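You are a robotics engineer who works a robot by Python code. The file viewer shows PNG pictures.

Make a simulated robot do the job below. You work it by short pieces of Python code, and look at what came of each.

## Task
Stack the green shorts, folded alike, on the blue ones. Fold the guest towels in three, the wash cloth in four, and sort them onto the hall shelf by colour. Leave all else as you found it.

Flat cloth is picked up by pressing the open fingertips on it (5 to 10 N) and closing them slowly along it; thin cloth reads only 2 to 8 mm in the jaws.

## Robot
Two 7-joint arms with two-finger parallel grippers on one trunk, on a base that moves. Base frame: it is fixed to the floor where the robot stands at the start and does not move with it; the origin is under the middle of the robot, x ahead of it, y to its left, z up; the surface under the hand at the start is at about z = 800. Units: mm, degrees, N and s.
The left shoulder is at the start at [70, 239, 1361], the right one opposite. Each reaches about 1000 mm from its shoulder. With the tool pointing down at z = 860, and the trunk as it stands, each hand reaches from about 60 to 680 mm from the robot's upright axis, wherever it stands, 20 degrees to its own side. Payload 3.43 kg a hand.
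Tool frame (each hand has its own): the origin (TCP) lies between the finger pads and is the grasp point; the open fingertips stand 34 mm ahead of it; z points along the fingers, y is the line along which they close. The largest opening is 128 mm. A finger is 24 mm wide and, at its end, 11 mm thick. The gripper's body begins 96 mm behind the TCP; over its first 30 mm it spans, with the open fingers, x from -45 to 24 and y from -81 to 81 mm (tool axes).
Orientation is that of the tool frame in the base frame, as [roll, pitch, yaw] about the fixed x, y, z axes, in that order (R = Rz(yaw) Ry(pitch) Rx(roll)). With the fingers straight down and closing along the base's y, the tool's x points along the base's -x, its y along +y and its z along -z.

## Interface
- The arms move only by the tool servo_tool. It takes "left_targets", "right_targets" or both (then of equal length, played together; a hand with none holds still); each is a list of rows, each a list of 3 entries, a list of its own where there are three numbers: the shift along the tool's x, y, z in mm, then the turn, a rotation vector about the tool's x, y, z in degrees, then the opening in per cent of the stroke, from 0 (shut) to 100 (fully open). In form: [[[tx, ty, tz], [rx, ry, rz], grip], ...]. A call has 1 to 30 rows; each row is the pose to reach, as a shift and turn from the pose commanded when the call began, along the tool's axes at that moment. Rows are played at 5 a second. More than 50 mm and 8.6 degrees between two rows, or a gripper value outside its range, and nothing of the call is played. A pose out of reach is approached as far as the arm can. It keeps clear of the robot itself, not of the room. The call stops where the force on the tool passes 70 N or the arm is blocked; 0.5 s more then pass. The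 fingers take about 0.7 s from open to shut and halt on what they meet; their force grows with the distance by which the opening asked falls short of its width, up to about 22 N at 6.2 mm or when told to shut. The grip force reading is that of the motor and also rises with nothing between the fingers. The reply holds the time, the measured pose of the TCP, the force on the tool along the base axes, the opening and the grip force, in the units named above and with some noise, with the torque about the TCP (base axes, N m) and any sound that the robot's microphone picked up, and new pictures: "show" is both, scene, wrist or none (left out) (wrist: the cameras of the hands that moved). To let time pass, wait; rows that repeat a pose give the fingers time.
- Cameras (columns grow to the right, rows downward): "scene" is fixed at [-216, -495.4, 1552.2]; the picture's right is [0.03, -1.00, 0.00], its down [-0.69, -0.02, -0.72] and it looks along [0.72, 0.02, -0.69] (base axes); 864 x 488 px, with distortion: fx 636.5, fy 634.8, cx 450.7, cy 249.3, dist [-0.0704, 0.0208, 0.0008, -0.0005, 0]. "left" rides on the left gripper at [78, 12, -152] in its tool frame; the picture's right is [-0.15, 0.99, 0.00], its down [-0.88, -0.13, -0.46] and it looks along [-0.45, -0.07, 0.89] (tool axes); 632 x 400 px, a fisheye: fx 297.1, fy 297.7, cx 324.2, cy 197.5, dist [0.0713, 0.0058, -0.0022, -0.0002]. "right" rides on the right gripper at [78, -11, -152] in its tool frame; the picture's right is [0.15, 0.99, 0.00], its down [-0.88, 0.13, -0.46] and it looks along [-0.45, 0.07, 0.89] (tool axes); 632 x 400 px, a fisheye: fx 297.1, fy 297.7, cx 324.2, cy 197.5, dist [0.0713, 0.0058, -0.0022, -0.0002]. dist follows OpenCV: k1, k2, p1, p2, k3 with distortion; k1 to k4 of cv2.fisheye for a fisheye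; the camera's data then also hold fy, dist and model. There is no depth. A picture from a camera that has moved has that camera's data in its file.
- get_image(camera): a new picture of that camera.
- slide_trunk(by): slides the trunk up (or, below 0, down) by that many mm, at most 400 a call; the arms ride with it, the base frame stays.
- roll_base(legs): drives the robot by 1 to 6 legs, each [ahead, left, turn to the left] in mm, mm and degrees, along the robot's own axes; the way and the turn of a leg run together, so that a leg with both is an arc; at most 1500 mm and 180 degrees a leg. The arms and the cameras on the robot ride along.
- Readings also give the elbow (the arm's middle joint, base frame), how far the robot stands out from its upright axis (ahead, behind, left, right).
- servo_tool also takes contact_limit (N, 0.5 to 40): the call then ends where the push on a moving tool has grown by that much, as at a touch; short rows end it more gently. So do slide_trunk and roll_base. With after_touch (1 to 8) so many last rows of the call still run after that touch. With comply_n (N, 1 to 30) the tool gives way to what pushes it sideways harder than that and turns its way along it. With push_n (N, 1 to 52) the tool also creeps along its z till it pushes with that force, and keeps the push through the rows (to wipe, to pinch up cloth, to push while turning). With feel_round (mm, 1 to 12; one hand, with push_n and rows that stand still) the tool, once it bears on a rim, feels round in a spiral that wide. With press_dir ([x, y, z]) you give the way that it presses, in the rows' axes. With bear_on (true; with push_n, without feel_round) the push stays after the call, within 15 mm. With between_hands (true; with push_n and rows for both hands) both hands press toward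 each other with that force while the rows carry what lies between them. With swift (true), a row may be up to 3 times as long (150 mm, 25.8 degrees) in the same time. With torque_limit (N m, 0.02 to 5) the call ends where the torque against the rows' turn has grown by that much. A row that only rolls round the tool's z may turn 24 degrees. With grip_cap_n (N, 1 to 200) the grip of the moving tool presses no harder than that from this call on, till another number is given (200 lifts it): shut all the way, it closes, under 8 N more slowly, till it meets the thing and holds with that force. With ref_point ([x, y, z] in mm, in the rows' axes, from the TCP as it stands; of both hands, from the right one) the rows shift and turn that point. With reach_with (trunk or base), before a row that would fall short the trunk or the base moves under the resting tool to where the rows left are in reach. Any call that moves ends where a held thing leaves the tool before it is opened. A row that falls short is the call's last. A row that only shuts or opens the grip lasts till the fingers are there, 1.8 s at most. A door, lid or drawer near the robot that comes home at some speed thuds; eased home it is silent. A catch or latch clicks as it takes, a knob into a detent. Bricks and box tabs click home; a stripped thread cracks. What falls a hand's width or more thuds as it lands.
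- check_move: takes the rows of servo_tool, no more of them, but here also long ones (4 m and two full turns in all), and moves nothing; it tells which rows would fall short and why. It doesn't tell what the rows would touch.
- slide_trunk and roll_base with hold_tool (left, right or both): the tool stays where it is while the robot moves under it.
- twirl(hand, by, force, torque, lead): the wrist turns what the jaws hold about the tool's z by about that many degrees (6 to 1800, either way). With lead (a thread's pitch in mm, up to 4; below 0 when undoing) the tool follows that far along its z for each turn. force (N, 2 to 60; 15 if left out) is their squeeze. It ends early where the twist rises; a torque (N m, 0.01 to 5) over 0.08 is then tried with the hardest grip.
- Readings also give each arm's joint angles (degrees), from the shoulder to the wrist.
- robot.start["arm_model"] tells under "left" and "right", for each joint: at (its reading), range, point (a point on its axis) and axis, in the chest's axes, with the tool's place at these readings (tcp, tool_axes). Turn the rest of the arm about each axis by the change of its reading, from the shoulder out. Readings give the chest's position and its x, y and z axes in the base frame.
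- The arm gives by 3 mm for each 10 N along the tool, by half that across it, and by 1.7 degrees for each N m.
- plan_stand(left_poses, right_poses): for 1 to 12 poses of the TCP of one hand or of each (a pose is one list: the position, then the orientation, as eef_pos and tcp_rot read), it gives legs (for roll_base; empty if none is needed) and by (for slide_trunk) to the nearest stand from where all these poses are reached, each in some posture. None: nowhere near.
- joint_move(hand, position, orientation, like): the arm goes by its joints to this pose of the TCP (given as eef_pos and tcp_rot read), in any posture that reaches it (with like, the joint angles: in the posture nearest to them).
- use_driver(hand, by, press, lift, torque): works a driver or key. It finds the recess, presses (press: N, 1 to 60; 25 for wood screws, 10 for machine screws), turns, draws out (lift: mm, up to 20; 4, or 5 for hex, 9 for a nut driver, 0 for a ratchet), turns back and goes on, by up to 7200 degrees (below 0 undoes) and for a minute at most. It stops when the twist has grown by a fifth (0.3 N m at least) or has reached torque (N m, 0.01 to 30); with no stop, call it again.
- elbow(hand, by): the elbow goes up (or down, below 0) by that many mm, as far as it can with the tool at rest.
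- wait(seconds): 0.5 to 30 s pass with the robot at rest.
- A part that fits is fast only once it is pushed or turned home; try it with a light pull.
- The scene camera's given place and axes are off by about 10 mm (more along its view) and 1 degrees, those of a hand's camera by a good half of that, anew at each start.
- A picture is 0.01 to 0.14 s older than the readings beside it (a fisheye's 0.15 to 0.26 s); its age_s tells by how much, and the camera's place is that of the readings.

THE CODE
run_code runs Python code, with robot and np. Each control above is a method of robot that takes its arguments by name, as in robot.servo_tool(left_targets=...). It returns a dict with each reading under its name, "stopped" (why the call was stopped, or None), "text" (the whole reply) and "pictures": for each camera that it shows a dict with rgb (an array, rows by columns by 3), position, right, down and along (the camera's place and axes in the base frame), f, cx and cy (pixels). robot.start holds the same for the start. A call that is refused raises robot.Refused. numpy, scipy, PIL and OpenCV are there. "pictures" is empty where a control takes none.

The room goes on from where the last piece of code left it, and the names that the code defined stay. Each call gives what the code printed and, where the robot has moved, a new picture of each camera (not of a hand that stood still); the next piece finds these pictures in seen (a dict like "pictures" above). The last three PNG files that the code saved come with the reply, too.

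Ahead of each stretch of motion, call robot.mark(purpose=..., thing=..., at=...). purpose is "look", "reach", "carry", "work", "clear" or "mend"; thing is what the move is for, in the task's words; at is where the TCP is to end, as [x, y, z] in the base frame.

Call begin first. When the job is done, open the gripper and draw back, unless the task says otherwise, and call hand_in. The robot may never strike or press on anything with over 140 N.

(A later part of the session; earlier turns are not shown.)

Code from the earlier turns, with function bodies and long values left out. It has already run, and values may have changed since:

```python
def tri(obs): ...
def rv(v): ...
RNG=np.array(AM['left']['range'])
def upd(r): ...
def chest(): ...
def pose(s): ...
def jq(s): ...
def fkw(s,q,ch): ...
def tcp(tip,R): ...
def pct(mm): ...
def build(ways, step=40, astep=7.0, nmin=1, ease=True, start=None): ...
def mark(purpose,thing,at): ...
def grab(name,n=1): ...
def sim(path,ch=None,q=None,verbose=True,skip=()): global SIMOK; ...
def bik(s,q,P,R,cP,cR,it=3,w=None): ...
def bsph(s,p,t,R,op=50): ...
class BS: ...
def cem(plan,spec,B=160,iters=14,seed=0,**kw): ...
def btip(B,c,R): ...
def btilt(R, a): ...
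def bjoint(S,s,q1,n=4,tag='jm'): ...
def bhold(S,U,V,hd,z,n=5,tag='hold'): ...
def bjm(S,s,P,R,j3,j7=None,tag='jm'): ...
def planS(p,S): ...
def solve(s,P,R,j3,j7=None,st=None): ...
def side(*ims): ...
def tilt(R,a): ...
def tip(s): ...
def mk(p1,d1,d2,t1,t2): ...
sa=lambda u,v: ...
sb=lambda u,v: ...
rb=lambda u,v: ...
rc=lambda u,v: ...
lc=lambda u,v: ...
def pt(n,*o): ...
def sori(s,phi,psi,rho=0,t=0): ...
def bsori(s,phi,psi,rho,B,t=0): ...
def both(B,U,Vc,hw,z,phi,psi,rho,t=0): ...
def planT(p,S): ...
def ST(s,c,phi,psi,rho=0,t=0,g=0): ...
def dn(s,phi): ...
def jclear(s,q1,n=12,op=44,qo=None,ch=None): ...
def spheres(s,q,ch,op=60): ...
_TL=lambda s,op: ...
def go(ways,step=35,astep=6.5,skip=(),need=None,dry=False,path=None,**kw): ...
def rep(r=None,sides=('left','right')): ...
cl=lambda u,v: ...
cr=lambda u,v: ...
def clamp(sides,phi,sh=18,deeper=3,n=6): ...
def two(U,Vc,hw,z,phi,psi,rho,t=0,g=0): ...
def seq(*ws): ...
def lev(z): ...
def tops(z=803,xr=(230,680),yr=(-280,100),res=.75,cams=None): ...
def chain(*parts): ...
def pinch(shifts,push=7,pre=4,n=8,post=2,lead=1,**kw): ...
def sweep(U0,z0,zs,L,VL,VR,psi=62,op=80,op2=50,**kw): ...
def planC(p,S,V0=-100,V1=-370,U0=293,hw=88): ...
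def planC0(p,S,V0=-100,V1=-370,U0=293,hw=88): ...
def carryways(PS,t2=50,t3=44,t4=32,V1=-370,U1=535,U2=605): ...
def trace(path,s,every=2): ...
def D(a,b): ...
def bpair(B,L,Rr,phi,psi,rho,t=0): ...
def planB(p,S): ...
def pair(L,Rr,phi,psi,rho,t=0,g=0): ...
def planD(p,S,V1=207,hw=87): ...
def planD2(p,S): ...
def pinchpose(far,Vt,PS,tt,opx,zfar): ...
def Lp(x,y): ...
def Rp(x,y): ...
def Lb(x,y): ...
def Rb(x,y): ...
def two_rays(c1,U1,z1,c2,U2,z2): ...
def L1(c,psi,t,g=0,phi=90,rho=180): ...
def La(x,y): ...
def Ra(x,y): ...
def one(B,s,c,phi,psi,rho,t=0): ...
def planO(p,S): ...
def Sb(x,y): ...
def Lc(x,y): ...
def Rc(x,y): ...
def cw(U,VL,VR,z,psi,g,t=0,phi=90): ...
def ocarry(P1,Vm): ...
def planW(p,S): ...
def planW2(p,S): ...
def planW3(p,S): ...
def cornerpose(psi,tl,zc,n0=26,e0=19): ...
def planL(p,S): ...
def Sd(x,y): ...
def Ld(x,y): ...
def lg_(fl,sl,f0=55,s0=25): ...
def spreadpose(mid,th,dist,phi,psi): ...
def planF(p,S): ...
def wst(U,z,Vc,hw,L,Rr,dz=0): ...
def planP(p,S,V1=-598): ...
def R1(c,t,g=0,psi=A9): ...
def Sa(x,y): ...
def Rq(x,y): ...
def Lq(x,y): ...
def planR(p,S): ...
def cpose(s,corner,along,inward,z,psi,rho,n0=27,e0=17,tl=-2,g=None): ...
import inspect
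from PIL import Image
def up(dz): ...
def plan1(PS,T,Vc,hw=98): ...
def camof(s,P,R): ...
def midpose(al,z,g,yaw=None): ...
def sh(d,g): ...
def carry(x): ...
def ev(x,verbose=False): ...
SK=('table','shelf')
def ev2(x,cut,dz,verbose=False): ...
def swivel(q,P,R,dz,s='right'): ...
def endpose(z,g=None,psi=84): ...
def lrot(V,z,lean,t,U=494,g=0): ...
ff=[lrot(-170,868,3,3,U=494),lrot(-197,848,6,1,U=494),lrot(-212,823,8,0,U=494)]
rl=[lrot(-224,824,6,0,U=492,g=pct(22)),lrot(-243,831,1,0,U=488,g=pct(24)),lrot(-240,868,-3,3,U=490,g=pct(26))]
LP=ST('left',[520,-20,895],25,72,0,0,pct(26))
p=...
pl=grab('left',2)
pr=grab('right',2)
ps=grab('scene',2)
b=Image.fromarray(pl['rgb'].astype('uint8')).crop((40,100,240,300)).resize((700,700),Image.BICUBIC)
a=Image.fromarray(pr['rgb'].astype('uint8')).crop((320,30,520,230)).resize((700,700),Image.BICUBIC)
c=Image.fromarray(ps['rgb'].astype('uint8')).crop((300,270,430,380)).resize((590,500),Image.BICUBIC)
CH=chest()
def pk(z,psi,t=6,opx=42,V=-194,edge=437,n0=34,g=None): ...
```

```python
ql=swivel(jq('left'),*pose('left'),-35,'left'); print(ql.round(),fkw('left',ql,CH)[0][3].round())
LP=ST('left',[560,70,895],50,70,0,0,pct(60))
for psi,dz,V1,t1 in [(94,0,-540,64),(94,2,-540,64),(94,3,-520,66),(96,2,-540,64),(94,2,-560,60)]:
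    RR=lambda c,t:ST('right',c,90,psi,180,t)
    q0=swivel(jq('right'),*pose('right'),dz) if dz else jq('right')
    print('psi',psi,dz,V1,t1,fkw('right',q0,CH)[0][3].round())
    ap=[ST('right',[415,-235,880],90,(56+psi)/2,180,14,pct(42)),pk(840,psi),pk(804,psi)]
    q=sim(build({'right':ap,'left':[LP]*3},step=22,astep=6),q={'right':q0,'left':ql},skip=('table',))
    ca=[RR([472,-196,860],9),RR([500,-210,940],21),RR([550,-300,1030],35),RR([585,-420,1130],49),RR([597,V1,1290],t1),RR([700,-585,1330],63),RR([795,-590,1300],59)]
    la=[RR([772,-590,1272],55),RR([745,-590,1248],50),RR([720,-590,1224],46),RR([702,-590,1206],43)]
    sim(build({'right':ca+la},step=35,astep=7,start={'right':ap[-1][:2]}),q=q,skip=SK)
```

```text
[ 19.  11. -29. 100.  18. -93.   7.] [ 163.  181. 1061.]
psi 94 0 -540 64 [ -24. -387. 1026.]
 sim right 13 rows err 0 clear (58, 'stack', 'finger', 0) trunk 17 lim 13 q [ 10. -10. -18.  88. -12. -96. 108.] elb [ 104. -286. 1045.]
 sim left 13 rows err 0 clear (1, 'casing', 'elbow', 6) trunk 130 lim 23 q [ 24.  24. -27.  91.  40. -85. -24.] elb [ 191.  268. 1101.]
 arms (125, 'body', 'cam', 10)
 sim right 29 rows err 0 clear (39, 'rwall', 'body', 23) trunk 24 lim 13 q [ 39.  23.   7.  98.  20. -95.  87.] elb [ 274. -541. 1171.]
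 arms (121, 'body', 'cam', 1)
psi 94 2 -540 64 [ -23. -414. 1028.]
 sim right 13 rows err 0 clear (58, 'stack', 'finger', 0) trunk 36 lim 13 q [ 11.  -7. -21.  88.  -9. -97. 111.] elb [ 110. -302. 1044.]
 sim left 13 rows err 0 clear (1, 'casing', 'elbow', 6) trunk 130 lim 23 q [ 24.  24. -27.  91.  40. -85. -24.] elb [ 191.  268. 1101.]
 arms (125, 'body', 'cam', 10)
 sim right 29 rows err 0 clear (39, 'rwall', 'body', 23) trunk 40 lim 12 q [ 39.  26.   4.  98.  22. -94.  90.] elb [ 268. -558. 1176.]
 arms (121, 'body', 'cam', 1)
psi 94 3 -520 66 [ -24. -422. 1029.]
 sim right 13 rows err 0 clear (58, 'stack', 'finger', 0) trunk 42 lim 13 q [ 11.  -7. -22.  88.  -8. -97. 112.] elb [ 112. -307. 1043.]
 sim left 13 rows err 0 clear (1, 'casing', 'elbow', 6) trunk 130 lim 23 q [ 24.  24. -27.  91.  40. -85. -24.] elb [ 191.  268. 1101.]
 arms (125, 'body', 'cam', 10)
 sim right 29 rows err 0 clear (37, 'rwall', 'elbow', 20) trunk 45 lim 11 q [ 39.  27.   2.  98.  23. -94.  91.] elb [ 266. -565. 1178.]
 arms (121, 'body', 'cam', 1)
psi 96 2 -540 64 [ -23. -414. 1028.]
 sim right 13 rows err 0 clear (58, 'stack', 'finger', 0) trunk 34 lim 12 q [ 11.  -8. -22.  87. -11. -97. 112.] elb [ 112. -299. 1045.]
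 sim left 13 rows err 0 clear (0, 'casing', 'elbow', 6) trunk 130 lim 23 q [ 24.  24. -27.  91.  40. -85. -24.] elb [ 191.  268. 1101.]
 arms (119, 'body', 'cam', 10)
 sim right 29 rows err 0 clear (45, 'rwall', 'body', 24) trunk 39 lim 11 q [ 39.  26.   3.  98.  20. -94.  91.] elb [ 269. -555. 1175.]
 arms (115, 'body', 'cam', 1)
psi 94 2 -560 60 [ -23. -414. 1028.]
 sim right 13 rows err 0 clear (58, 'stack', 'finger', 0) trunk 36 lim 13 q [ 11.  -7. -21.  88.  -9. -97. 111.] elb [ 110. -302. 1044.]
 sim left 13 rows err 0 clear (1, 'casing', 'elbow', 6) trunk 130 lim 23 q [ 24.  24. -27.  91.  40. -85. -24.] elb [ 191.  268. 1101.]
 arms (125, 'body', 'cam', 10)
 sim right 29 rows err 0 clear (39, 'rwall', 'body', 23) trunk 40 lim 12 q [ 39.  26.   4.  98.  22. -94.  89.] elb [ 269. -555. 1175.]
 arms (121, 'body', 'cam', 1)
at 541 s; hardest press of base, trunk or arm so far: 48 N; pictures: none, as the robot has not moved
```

```python
LP=ST('left',[568,35,885],40,74,0,0,pct(60))
for dz in (-42,-48):
    ql=swivel(jq('left'),*pose('left'),dz,'left'); print(ql.round(),fkw('left',ql,CH)[0][3].round())
    psi=94; q0=swivel(jq('right'),*pose('right'),3)
    ap=[ST('right',[415,-235,880],90,(56+psi)/2,180,14,pct(42)),pk(840,psi),pk(804,psi)]
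    q=sim(build({'right':ap,'left':[LP]*3},step=22,astep=6),q={'right':q0,'left':ql},skip=('table',))
mark('clear','wash cloth: left arm out of the way',LP[0])
r=robot.elbow(hand='left',by=-45); upd(r); rep(r,sides=('left',))
mark('reach','wash cloth: closed edge of the folded cloth',pk(804,94)[0])
r=robot.elbow(hand='right',by=3); upd(r); rep(r,sides=('right',))
q=sim(build({'right':ap,'left':[LP]*3},step=22,astep=6),skip=('table',))
RR=lambda c,t:ST('right',c,90,psi,180,t)
ca=[RR([472,-196,860],9),RR([500,-210,940],21),RR([550,-300,1030],35),RR([585,-420,1130],49),RR([597,-550,1290],62),RR([700,-585,1330],63),RR([795,-590,1300],59)]
sim(build({'right':ca+la},step=35,astep=7,start={'right':ap[-1][:2]}),q=q,skip=SK);
```

```text
[ 17.   8. -25. 100.  15. -94.   3.] [ 154.  159. 1054.]
 sim right 11 rows err 0 clear (60, 'stack', 'finger', 0) trunk 42 lim 13 q [ 11.  -7. -22.  88.  -8. -97. 112.] elb [ 112. -308. 1043.]
 sim left 11 rows err 0 clear (65, 'casing', 'elbow', 4) trunk 118 lim 21 q [ 24.  14. -24.  89.  27. -90. -16.] elb [ 201.  204. 1084.]
 arms (88, 'body', 'cam', 8)
[ 15.   4. -20. 100.  11. -95.  -3.] [ 144.  131. 1048.]
 sim right 11 rows err 0 clear (60, 'stack', 'finger', 0) trunk 42 lim 13 q [ 11.  -7. -22.  88.  -8. -97. 112.] elb [ 112. -308. 1043.]
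 sim left 11 rows err 0 clear (66, 'shelf', 'wrist', 4) trunk 103 lim 20 q [ 23.  11. -19.  89.  23. -92. -20.] elb [ 194.  180. 1076.]
 arms (88, 'body', 'cam', 8)
left tcp [509.2 -14.6 926.3] tip [518.5 -19.1 893.9] F [-0.2  0.3  0.9] op 26.7 gf 0.0 q [ 17.  10. -26. 101.  16. -94.   5.] elb [ 156.  173. 1058.] (96, 'casing', 'elbow')
right tcp [ 356.1 -303.7  926.2] tip [ 363.7 -284.7  899.1] F [-0.7 -0.5  0.4] op 44.4 gf 0.2 q [ -8.   2.   9. 118.  39. -98.  87.] elb [ -23. -388. 1027.] (57, 'stack', 'finger')
 sim right 11 rows err 0 clear (60, 'stack', 'finger', 0) trunk 17 lim 13 q [ 10. -10. -18.  88. -12. -96. 108.] elb [ 104. -286. 1045.]
 sim left 11 rows err 0 clear (57, 'casing', 'elbow', 4) trunk 123 lim 22 q [ 25.  16. -26.  88.  29. -89. -14.] elb [ 204.  213. 1089.]
 arms (88, 'body', 'cam', 8)
 sim right 29 rows err 0 clear (39, 'rwall', 'body', 23) trunk 25 lim 13 q [ 39.  23.   7.  98.  19. -96.  86.] elb [ 275. -540. 1170.]
 arms (82, 'body', 'cam', 1)
at 543 s; hardest press of base, trunk or arm so far: 48 N; pictures: scene
```

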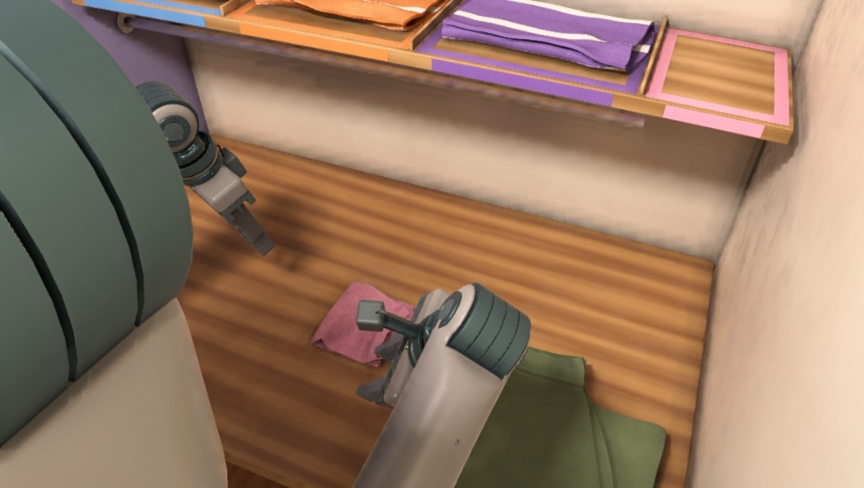

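```python
r=robot.elbow(hand='right',by=6); upd(r); rep(r,sides=('right',))
q=sim(build({'right':ap,'left':[LP]*3},step=22,astep=6),skip=('table',))
sim(build({'right':ca+la},step=35,astep=7,start={'right':ap[-1][:2]}),q=q,skip=SK);
```

```text
right tcp [ 356.1 -304.   926.1] tip [ 363.7 -285.   899. ] F [ 0.1 -0.4  0.5] op 44.4 gf 0.0 q [ -8.   4.   7. 118.  41. -96.  90.] elb [ -26. -407. 1028.] (57, 'stack', 'finger')
 sim right 11 rows err 0 clear (59, 'stack', 'finger', 0) trunk 31 lim 13 q [ 10.  -8. -21.  88. -10. -97. 110.] elb [ 108. -299. 1044.]
 sim left 11 rows err 0 clear (57, 'casing', 'elbow', 4) trunk 123 lim 22 q [ 25.  16. -26.  89.  29. -89. -14.] elb [ 204.  213. 1089.]
 arms (88, 'body', 'cam', 8)
 sim right 29 rows err 0 clear (39, 'rwall', 'body', 23) trunk 36 lim 12 q [ 39.  25.   5.  98.  21. -95.  89.] elb [ 270. -553. 1174.]
 arms (82, 'body', 'cam', 1)
at 544 s; hardest press of base, trunk or arm so far: 48 N; pictures: scene
```

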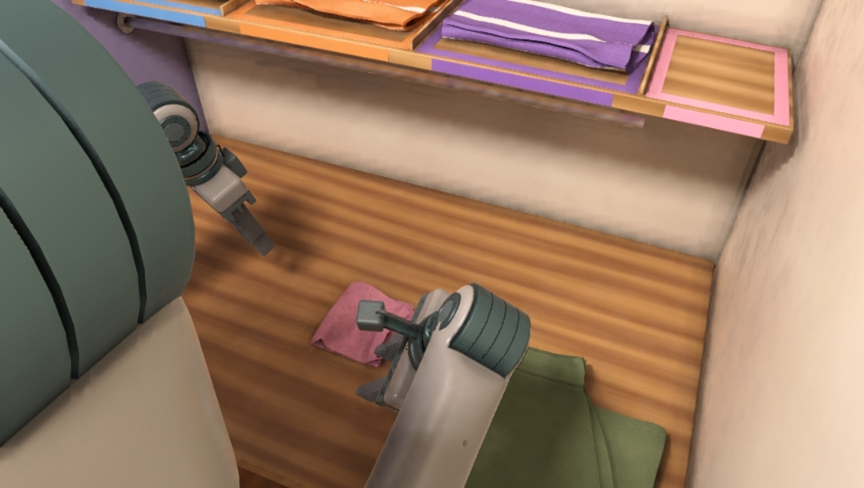

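```python
psi=93
ap=[ST('right',[415,-235,880],90,75,180,13,pct(42)),pk(838,psi)]
r=go({'right':ap,'left':[ST('left',[550,15,888],34,73,0,0,pct(46)),LP]},step=22,astep=6,skip=('table',),need=dict(lim=12,trunk=28,arms=40,clear=30))
pl=grab('left',3);pr=grab('right',3);ps=grab('scene',2)
b=Image.fromarray(pl['rgb'].astype('uint8')).crop((80,120,280,320)).resize((700,700),Image.BICUBIC)
a=Image.fromarray(pr['rgb'].astype('uint8')).crop((250,20,500,250)).resize((760,700),Image.BICUBIC)
side(b,a).save('b.png')
tops(z=804,xr=(380,620),yr=(-320,-60),res=.45)
```

```text
sim right 9 rows err 0 clear (59, 'stack', 'finger', 0) trunk 34 lim 13 q [  11.   -8.  -21.   94.   -8. -102.  110.] elb [ 112. -300. 1044.]
 sim left 9 rows err 0 clear (57, 'casing', 'elbow', 8) trunk 121 lim 22 q [ 25.  16. -26.  89.  29. -89. -14.] elb [ 204.  213. 1089.]
 arms (90, 'body', 'cam', 8)
right tcp [ 447.8 -190.7  871.7] tip [ 451.4 -192.6  837.9] F [-0.6  0.8  0.3] op 41.9 gf 0.1 q [  11.   -7.  -22.   94.   -8. -102.  112.] elb [ 111. -305. 1045.] (133, 'stack', 'finger')
left tcp [562.9  42.8 918.3] tip [570.1  36.8 885.6] F [ 0.1  0.3 -0.8] op 59.7 gf 0.1 q [ 25.  16. -26.  89.  29. -89. -14.] elb [ 202.  211. 1090.] (52, 'casing', 'elbow')
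at 547 s; hardest press of base, trunk or arm so far: 48 N; pictures: scene, right, left, b.png, a.png
```

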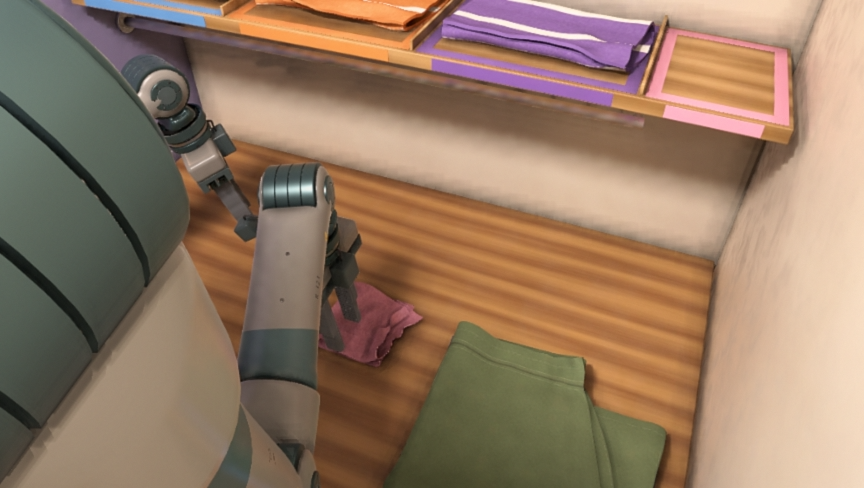

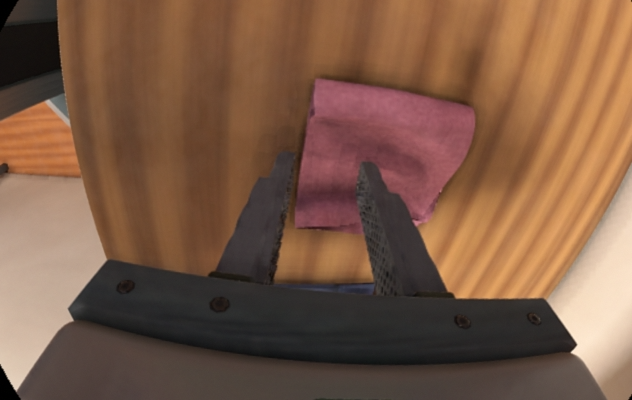

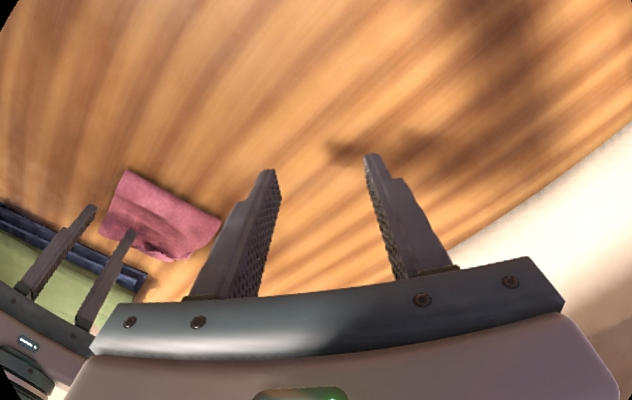

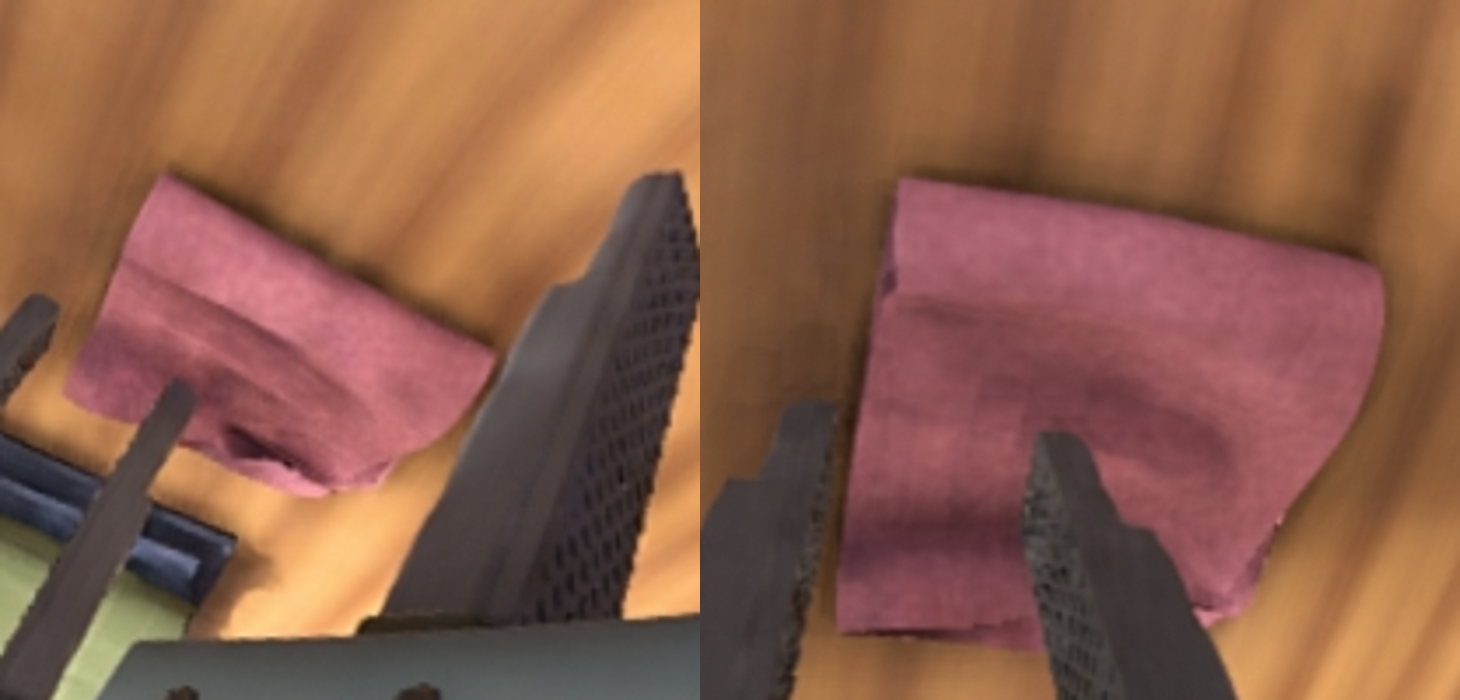

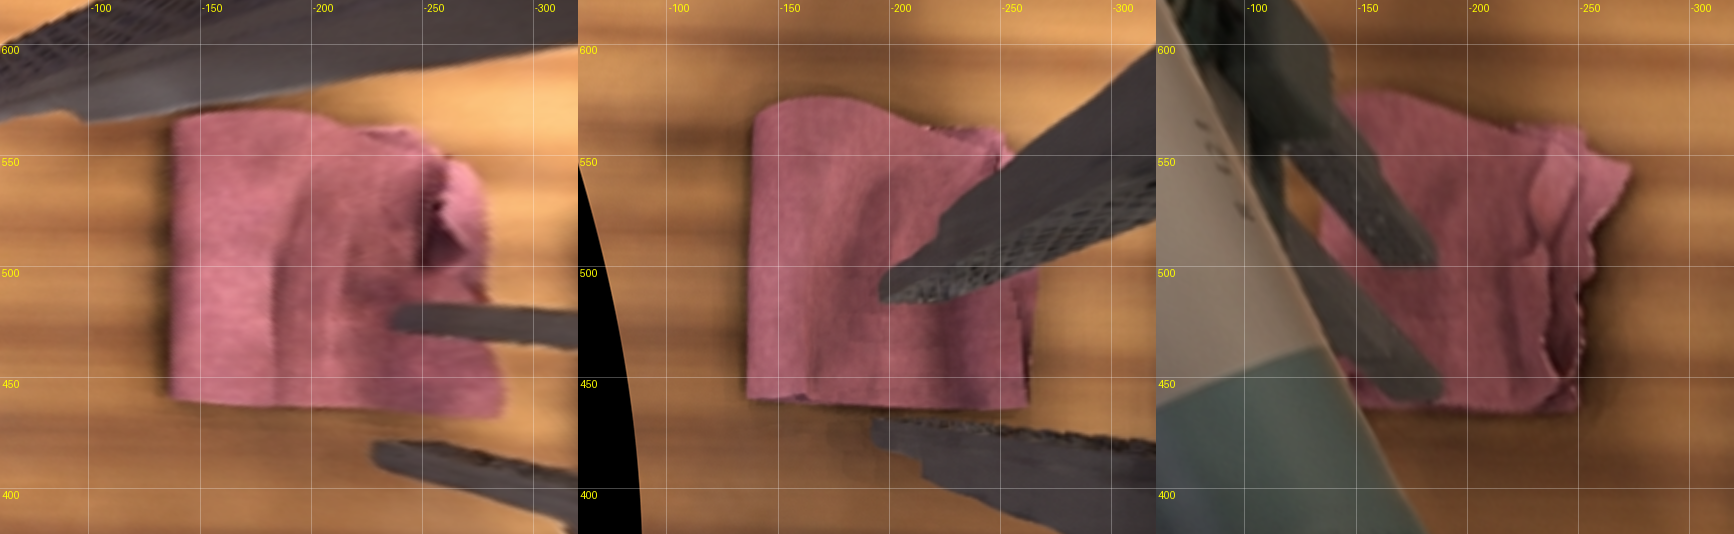

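```python
w={'right':pk(808,93,t=6,opx=42,V=-197,edge=437,n0=34)}
mark('reach','wash cloth: pinch its closed edge',w['right'][0])
r=go(seq(w),step=10,skip=('table',),need=dict(lim=12,trunk=26))
r=pinch({'right':np.array([18.,0,0])},push=8,n=11,pre=6,post=5)
print(tip('right'))
pl=grab('left',3);pr=grab('right',3);ps=grab('scene',2)
b=Image.fromarray(pl['rgb'].astype('uint8')).crop((80,140,240,300)).resize((650,650),Image.BICUBIC)
a=Image.fromarray(pr['rgb'].astype('uint8')).crop((250,20,500,250)).resize((706,650),Image.BICUBIC)
c=Image.fromarray(ps['rgb'].astype('uint8')).crop((310,270,430,390)).resize((650,650),Image.BICUBIC)
side(b,a,c).save('b.png')
```

```text
sim right 4 rows err 0 clear (127, 'stack', 'finger', 2) trunk 42 lim 15 q [ 11.  -6. -21.  89.  -7. -97. 111.] elb [ 110. -310. 1044.]
 arms (92, 'body', 'cam', 0)
right tcp [ 445.5 -195.   846. ] tip [ 449.1 -196.9  812.2] F [-0.3  1.1 -0.2] op 41.9 gf 0.1 q [ 10.  -7. -22.  90.  -8. -97. 111.] elb [ 106. -309. 1041.] (126, 'table', 'body')
right tcp [ 464.6 -193.6  838.4] tip [ 468.4 -195.2  804.6] F [0.7 1.6 6. ] op 2.4 gf 21.9 q [ 12.  -7. -21.  86.  -7. -95. 111.] elb [ 123. -306. 1048.] (118, 'table', 'body')
[ 468.39260663 -195.22087012  804.64939977]
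at 553 s; hardest press of base, trunk or arm so far: 48 N; pictures: scene, right
```

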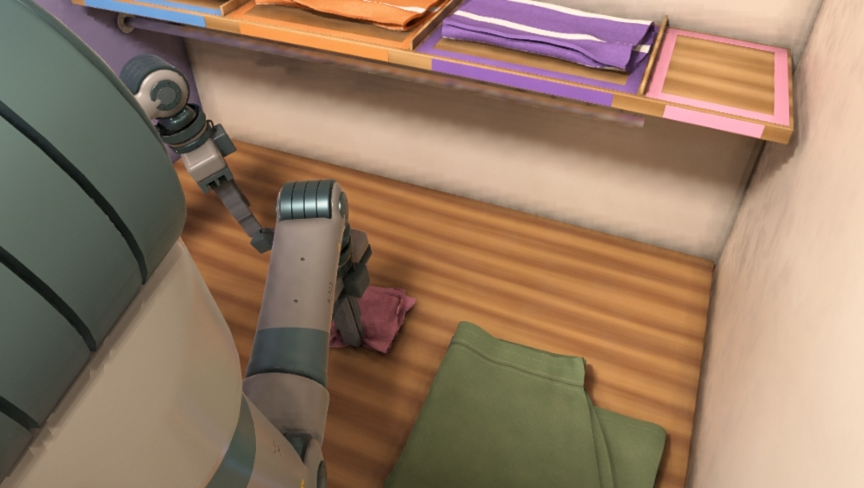

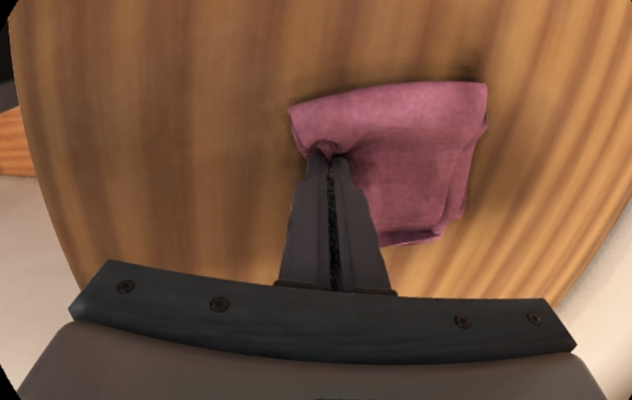

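```python
pl=grab('left',4);pr=grab('right',4);ps=grab('scene',3)
b=Image.fromarray(pl['rgb'].astype('uint8')).crop((90,140,250,300)).resize((650,650),Image.BICUBIC)
a=Image.fromarray(pr['rgb'].astype('uint8')).crop((260,50,510,280)).resize((706,650),Image.BICUBIC)
c=Image.fromarray(ps['rgb'].astype('uint8')).crop((315,270,425,380)).resize((650,650),Image.BICUBIC)
side(b,a,c).save('b.png')
tops(z=804,xr=(400,640),yr=(-320,-60),res=.45)
```

```text
at 553 s; hardest press of base, trunk or arm so far: 48 N; pictures: a.png
```

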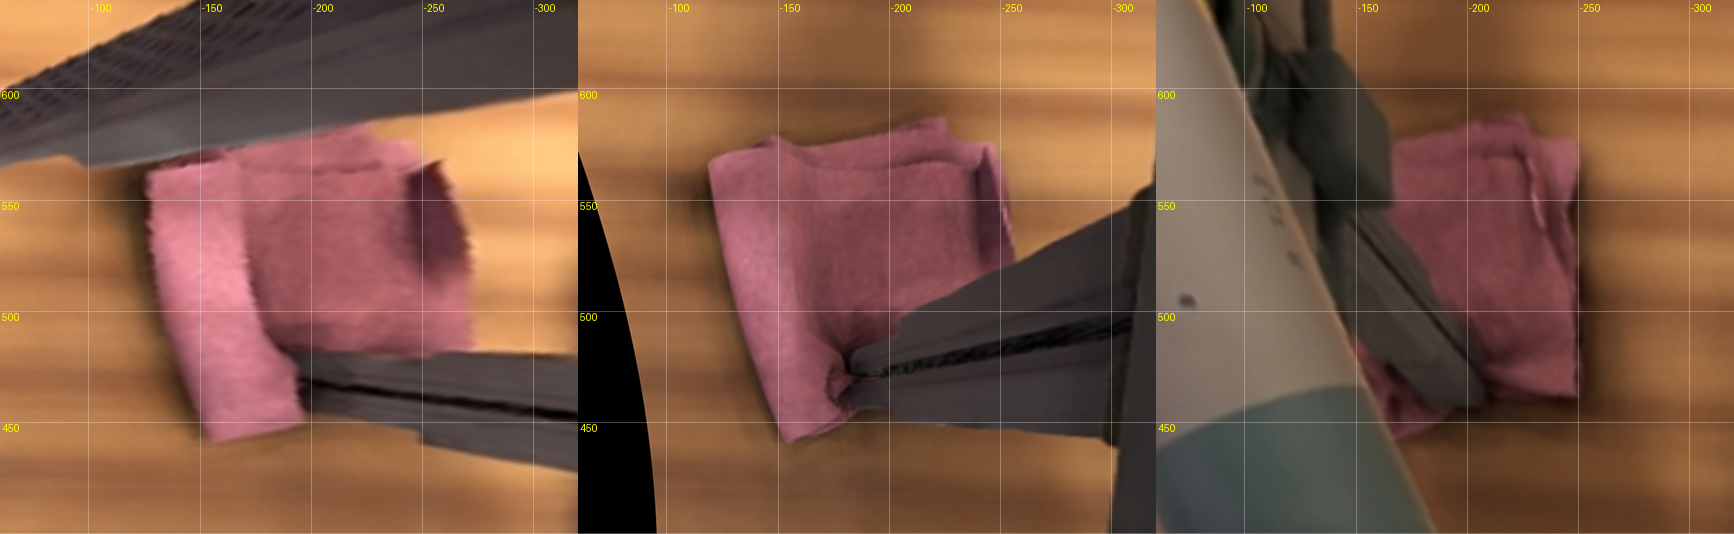

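```python
side(b,c).save('b.png'); a.resize((920,847),Image.BICUBIC).save('c.png')
```

```text
at 553 s; hardest press of base, trunk or arm so far: 48 N; pictures: b.png, c.png
```

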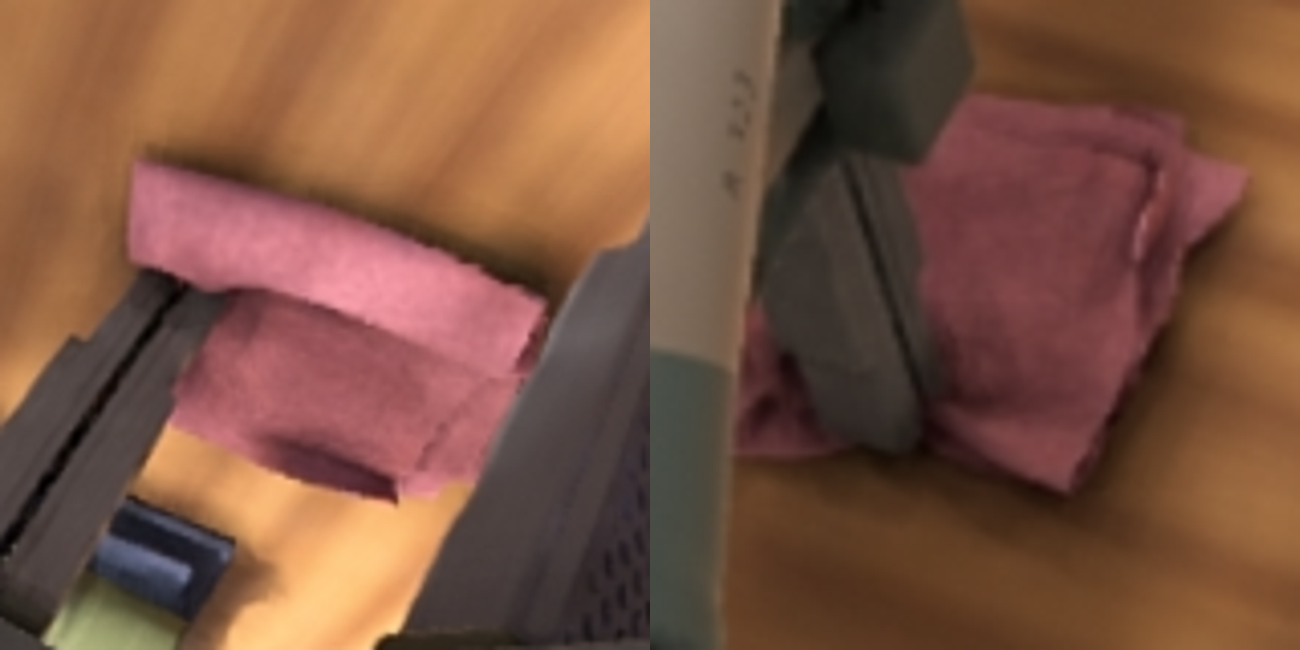

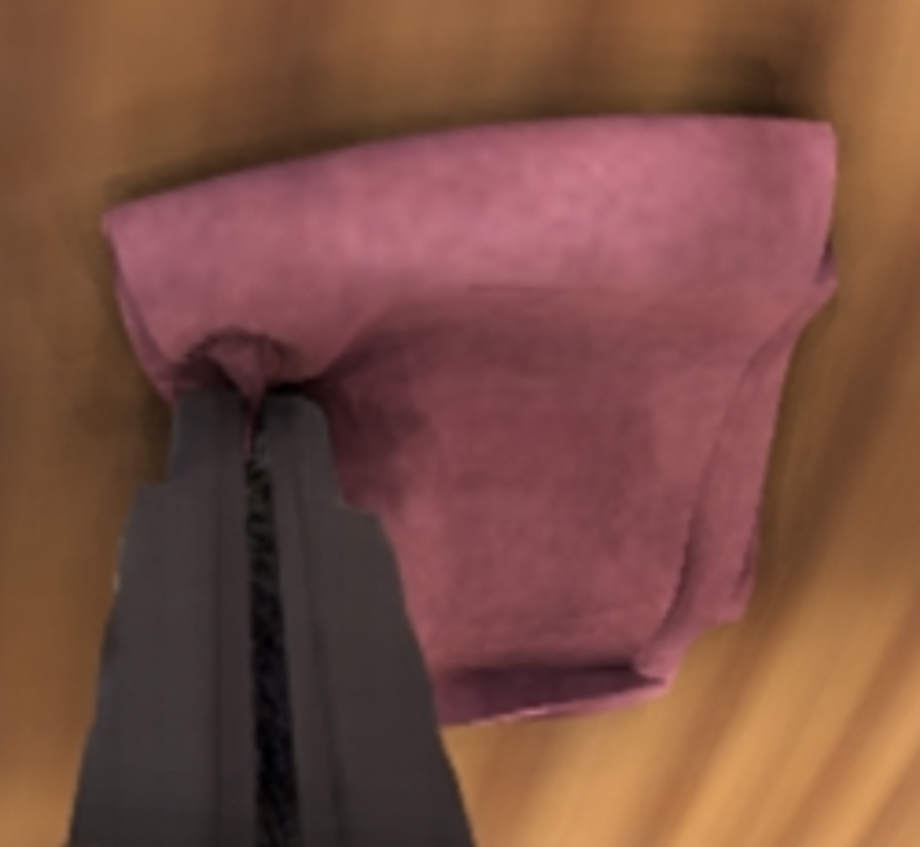

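```python
P,R=pose('right')
mark('carry','wash cloth: lift by its closed edge',P+[0,0,30])
r=go({'right':[(P+[2,0,30],R,0)]},step=4.5,ease=False,skip=('table',),need=dict(lim=12,trunk=26))
pl=grab('left',4);pr=grab('right',4);ps=grab('scene',3)
b=Image.fromarray(pl['rgb'].astype('uint8')).crop((90,140,250,300)).resize((650,650),Image.BICUBIC)
a=Image.fromarray(pr['rgb'].astype('uint8')).crop((240,30,490,260)).resize((706,650),Image.BICUBIC)
c=Image.fromarray(ps['rgb'].astype('uint8')).crop((315,265,425,375)).resize((650,650),Image.BICUBIC)
side(b,c).save('b.png'); a.resize((920,847),Image.BICUBIC).save('c.png')
```

```text
sim right 7 rows err 0 clear (128, 'stack', 'finger', 0) trunk 49 lim 15 q [  13.   -7.  -20.   90.   -7. -100.  110.] elb [ 129. -303. 1049.]
 arms (84, 'body', 'cam', 6)
right tcp [ 466.  -194.3  864.7] tip [ 469.6 -196.1  830.9] F [-0.7 -0.  -0.1] op 2.4 gf 22.4 q [  13.   -8.  -20.   90.   -8. -100.  110.] elb [ 125. -305. 1050.] (129, 'stack', 'finger')
at 555 s; hardest press of base, trunk or arm so far: 48 N; pictures: scene, right, b.png, c.png
```

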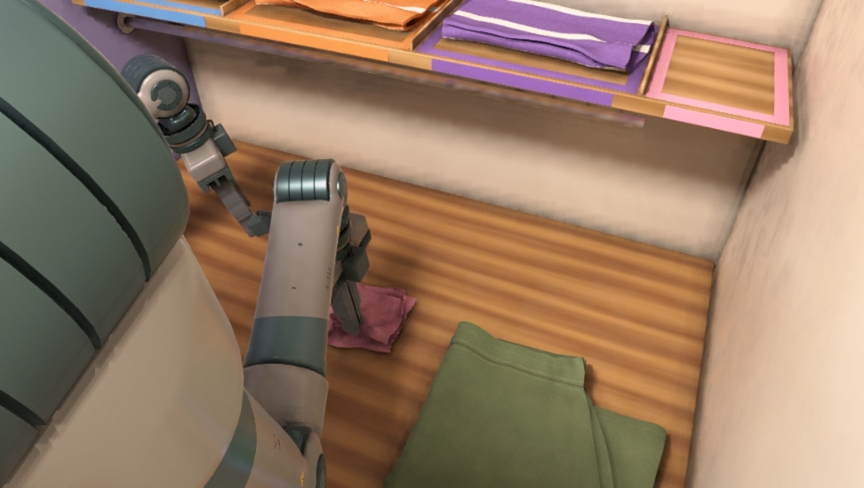

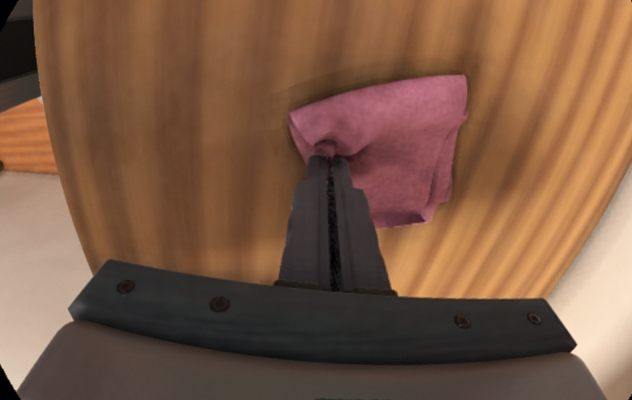

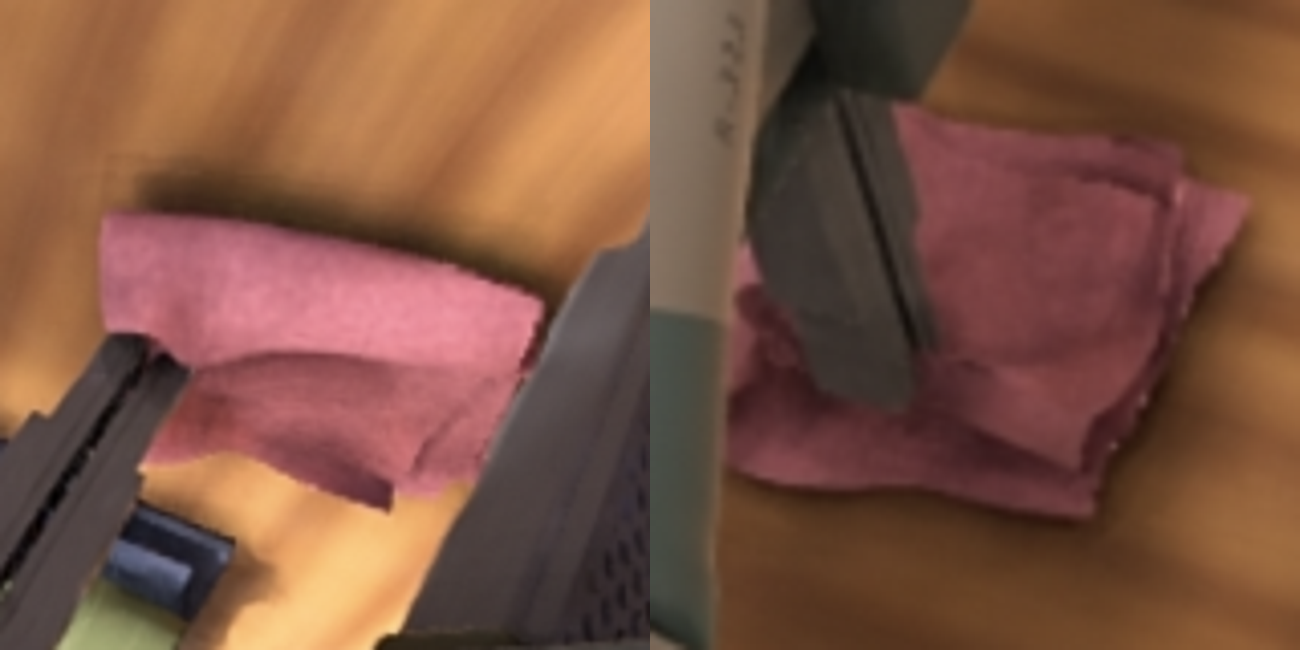

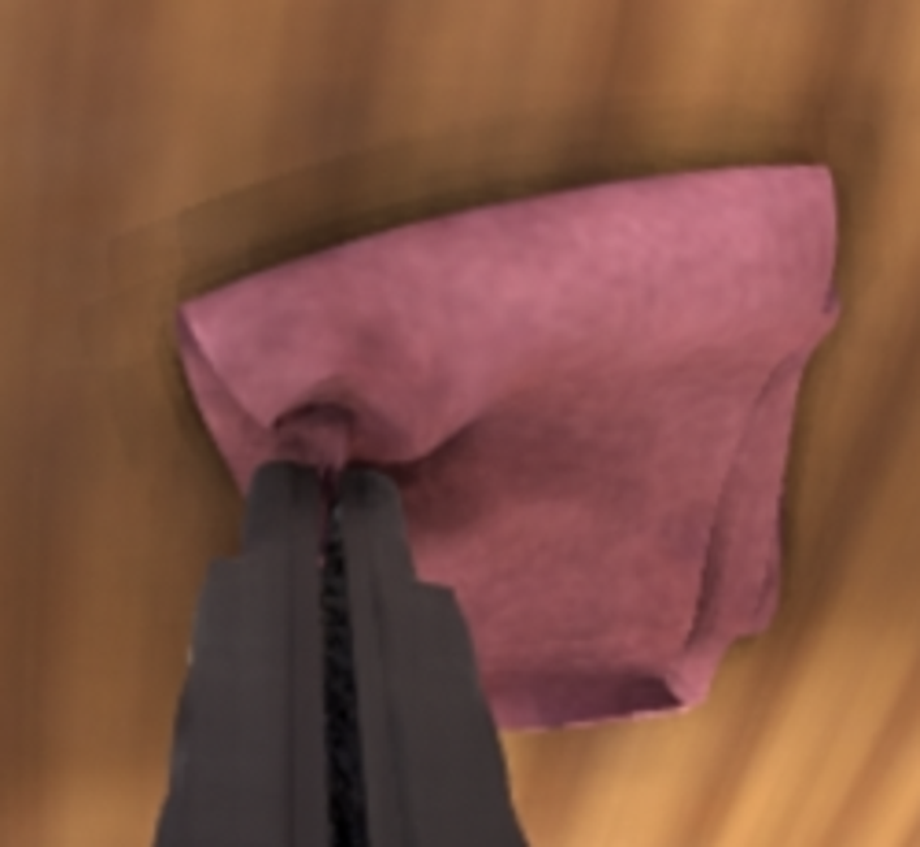

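```python
def T2(uvl,uvr): return tri([(pl,*uvl),(pr,*uvr)])
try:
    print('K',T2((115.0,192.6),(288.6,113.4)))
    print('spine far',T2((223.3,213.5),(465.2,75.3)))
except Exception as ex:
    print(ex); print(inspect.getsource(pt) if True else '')
print(RNG)
for rho in (90,-90):
    R=sori('left',75,38,rho); print(rho,R.round(2).T)
```

```text
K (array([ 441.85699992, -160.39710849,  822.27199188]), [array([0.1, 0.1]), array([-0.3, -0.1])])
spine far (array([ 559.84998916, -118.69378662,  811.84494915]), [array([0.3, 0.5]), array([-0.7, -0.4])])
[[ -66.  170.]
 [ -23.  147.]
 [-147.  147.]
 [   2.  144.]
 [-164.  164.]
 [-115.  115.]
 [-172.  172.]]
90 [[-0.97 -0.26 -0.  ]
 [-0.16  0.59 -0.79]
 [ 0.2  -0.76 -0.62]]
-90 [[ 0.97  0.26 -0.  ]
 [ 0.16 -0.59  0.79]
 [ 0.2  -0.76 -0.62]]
at 555 s; hardest press of base, trunk or arm so far: 48 N; pictures: none, as the robot has not moved
```

```python
def pk(z,psi,t,opx,ctr,yaw,n0=33,g=None):
    # ctr: point on the closed edge; yaw: turn of the packet from U
    Rz=rv([0,0,yaw]); R=Rz@sori('right',90,psi,180,t); a=np.radians(t)
    c=np.array([*ctr,z+opx/2*np.sin(a)])+Rz@np.array([n0-opx/2*np.cos(a),0,0])
    return (tcp(c,R),R,pct(opx) if g is None else g)
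P,R=pose('right')
dn_=(P+[9,1,-17],R,0)
o1=(P+[1,1,-13],R,pct(22)); o2=(P+[-14,-1,-4],R,pct(36))
hov=pk(838,92,2,42,(452,-198),12)
mark('mend','wash cloth: set the top back and grip anew',hov[0])
p=chain(({'right':[dn_]},dict(step=7,ease=False)),({'right':[o1,o2]},dict(step=6,ease=False)),({'right':[hov]},dict(step=10,astep=5)))
r=go(None,path=p,skip=('table',),need=dict(lim=12,trunk=26))
pl=grab('left',4);pr=grab('right',4);ps=grab('scene',3)
tops(z=804,xr=(400,640),yr=(-320,-60),res=.45)
a=Image.fromarray(pr['rgb'].astype('uint8')).crop((240,30,490,260)).resize((706,650),Image.BICUBIC)
c=Image.fromarray(ps['rgb'].astype('uint8')).crop((315,265,425,375)).resize((650,650),Image.BICUBIC)
side(a,c).save('b.png')
```

```text
sim right 12 rows err 0 clear (123, 'stack', 'finger', 10) trunk 42 lim 11 q [  15.   -5.  -22.   89.   -2. -104.  100.] elb [ 144. -316. 1052.]
 arms (83, 'body', 'cam', 1)
Traceback (most recent call last):
  File "code269", line 12, in <module>
    r=go(None,path=p,skip=('table',),need=dict(lim=12,trunk=26))
  File "code67", line 11, in go
    if bad: raise RuntimeError('NOT PLAYED '+str(bad))
            ^^^^^^^^^^^^^^^^^^^^^^^^^^^^^^^^^^^^^^^^^^
RuntimeError: NOT PLAYED ['lim']
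at 555 s; hardest press of base, trunk or arm so far: 48 N; pictures: none, as the robot has not moved
```

```python
hov=pk(830,90,4,42,(452,-198),12)
p=chain(({'right':[dn_]},dict(step=7,ease=False)),({'right':[o1,o2]},dict(step=6,ease=False)),({'right':[hov]},dict(step=10,astep=5)))
r=go(None,path=p,skip=('table',),need=dict(lim=12,trunk=26))
pl=grab('left',4);pr=grab('right',4);ps=grab('scene',3)
tops(z=804,xr=(400,640),yr=(-320,-60),res=.45)
a=Image.fromarray(pr['rgb'].astype('uint8')).crop((240,30,490,260)).resize((706,650),Image.BICUBIC)
c=Image.fromarray(ps['rgb'].astype('uint8')).crop((315,265,425,375)).resize((650,650),Image.BICUBIC)
side(a,c).save('b.png')
```

```text
sim right 12 rows err 0 clear (122, 'stack', 'finger', 11) trunk 42 lim 14 q [  14.   -5.  -21.   90.    0. -101.   99.] elb [ 135. -322. 1048.]
 arms (83, 'body', 'cam', 1)
right tcp [ 462.7 -196.3  866.3] tip [ 464.9 -195.7  832.4] F [-0.7  0.5  0.7] op 42.3 gf 0.1 q [  14.   -5.  -21.   91.    0. -101.  100.] elb [ 134. -323. 1047.] (124, 'stack', 'finger')
at 558 s; hardest press of base, trunk or arm so far: 48 N; pictures: scene, right, a.png, b.png
```

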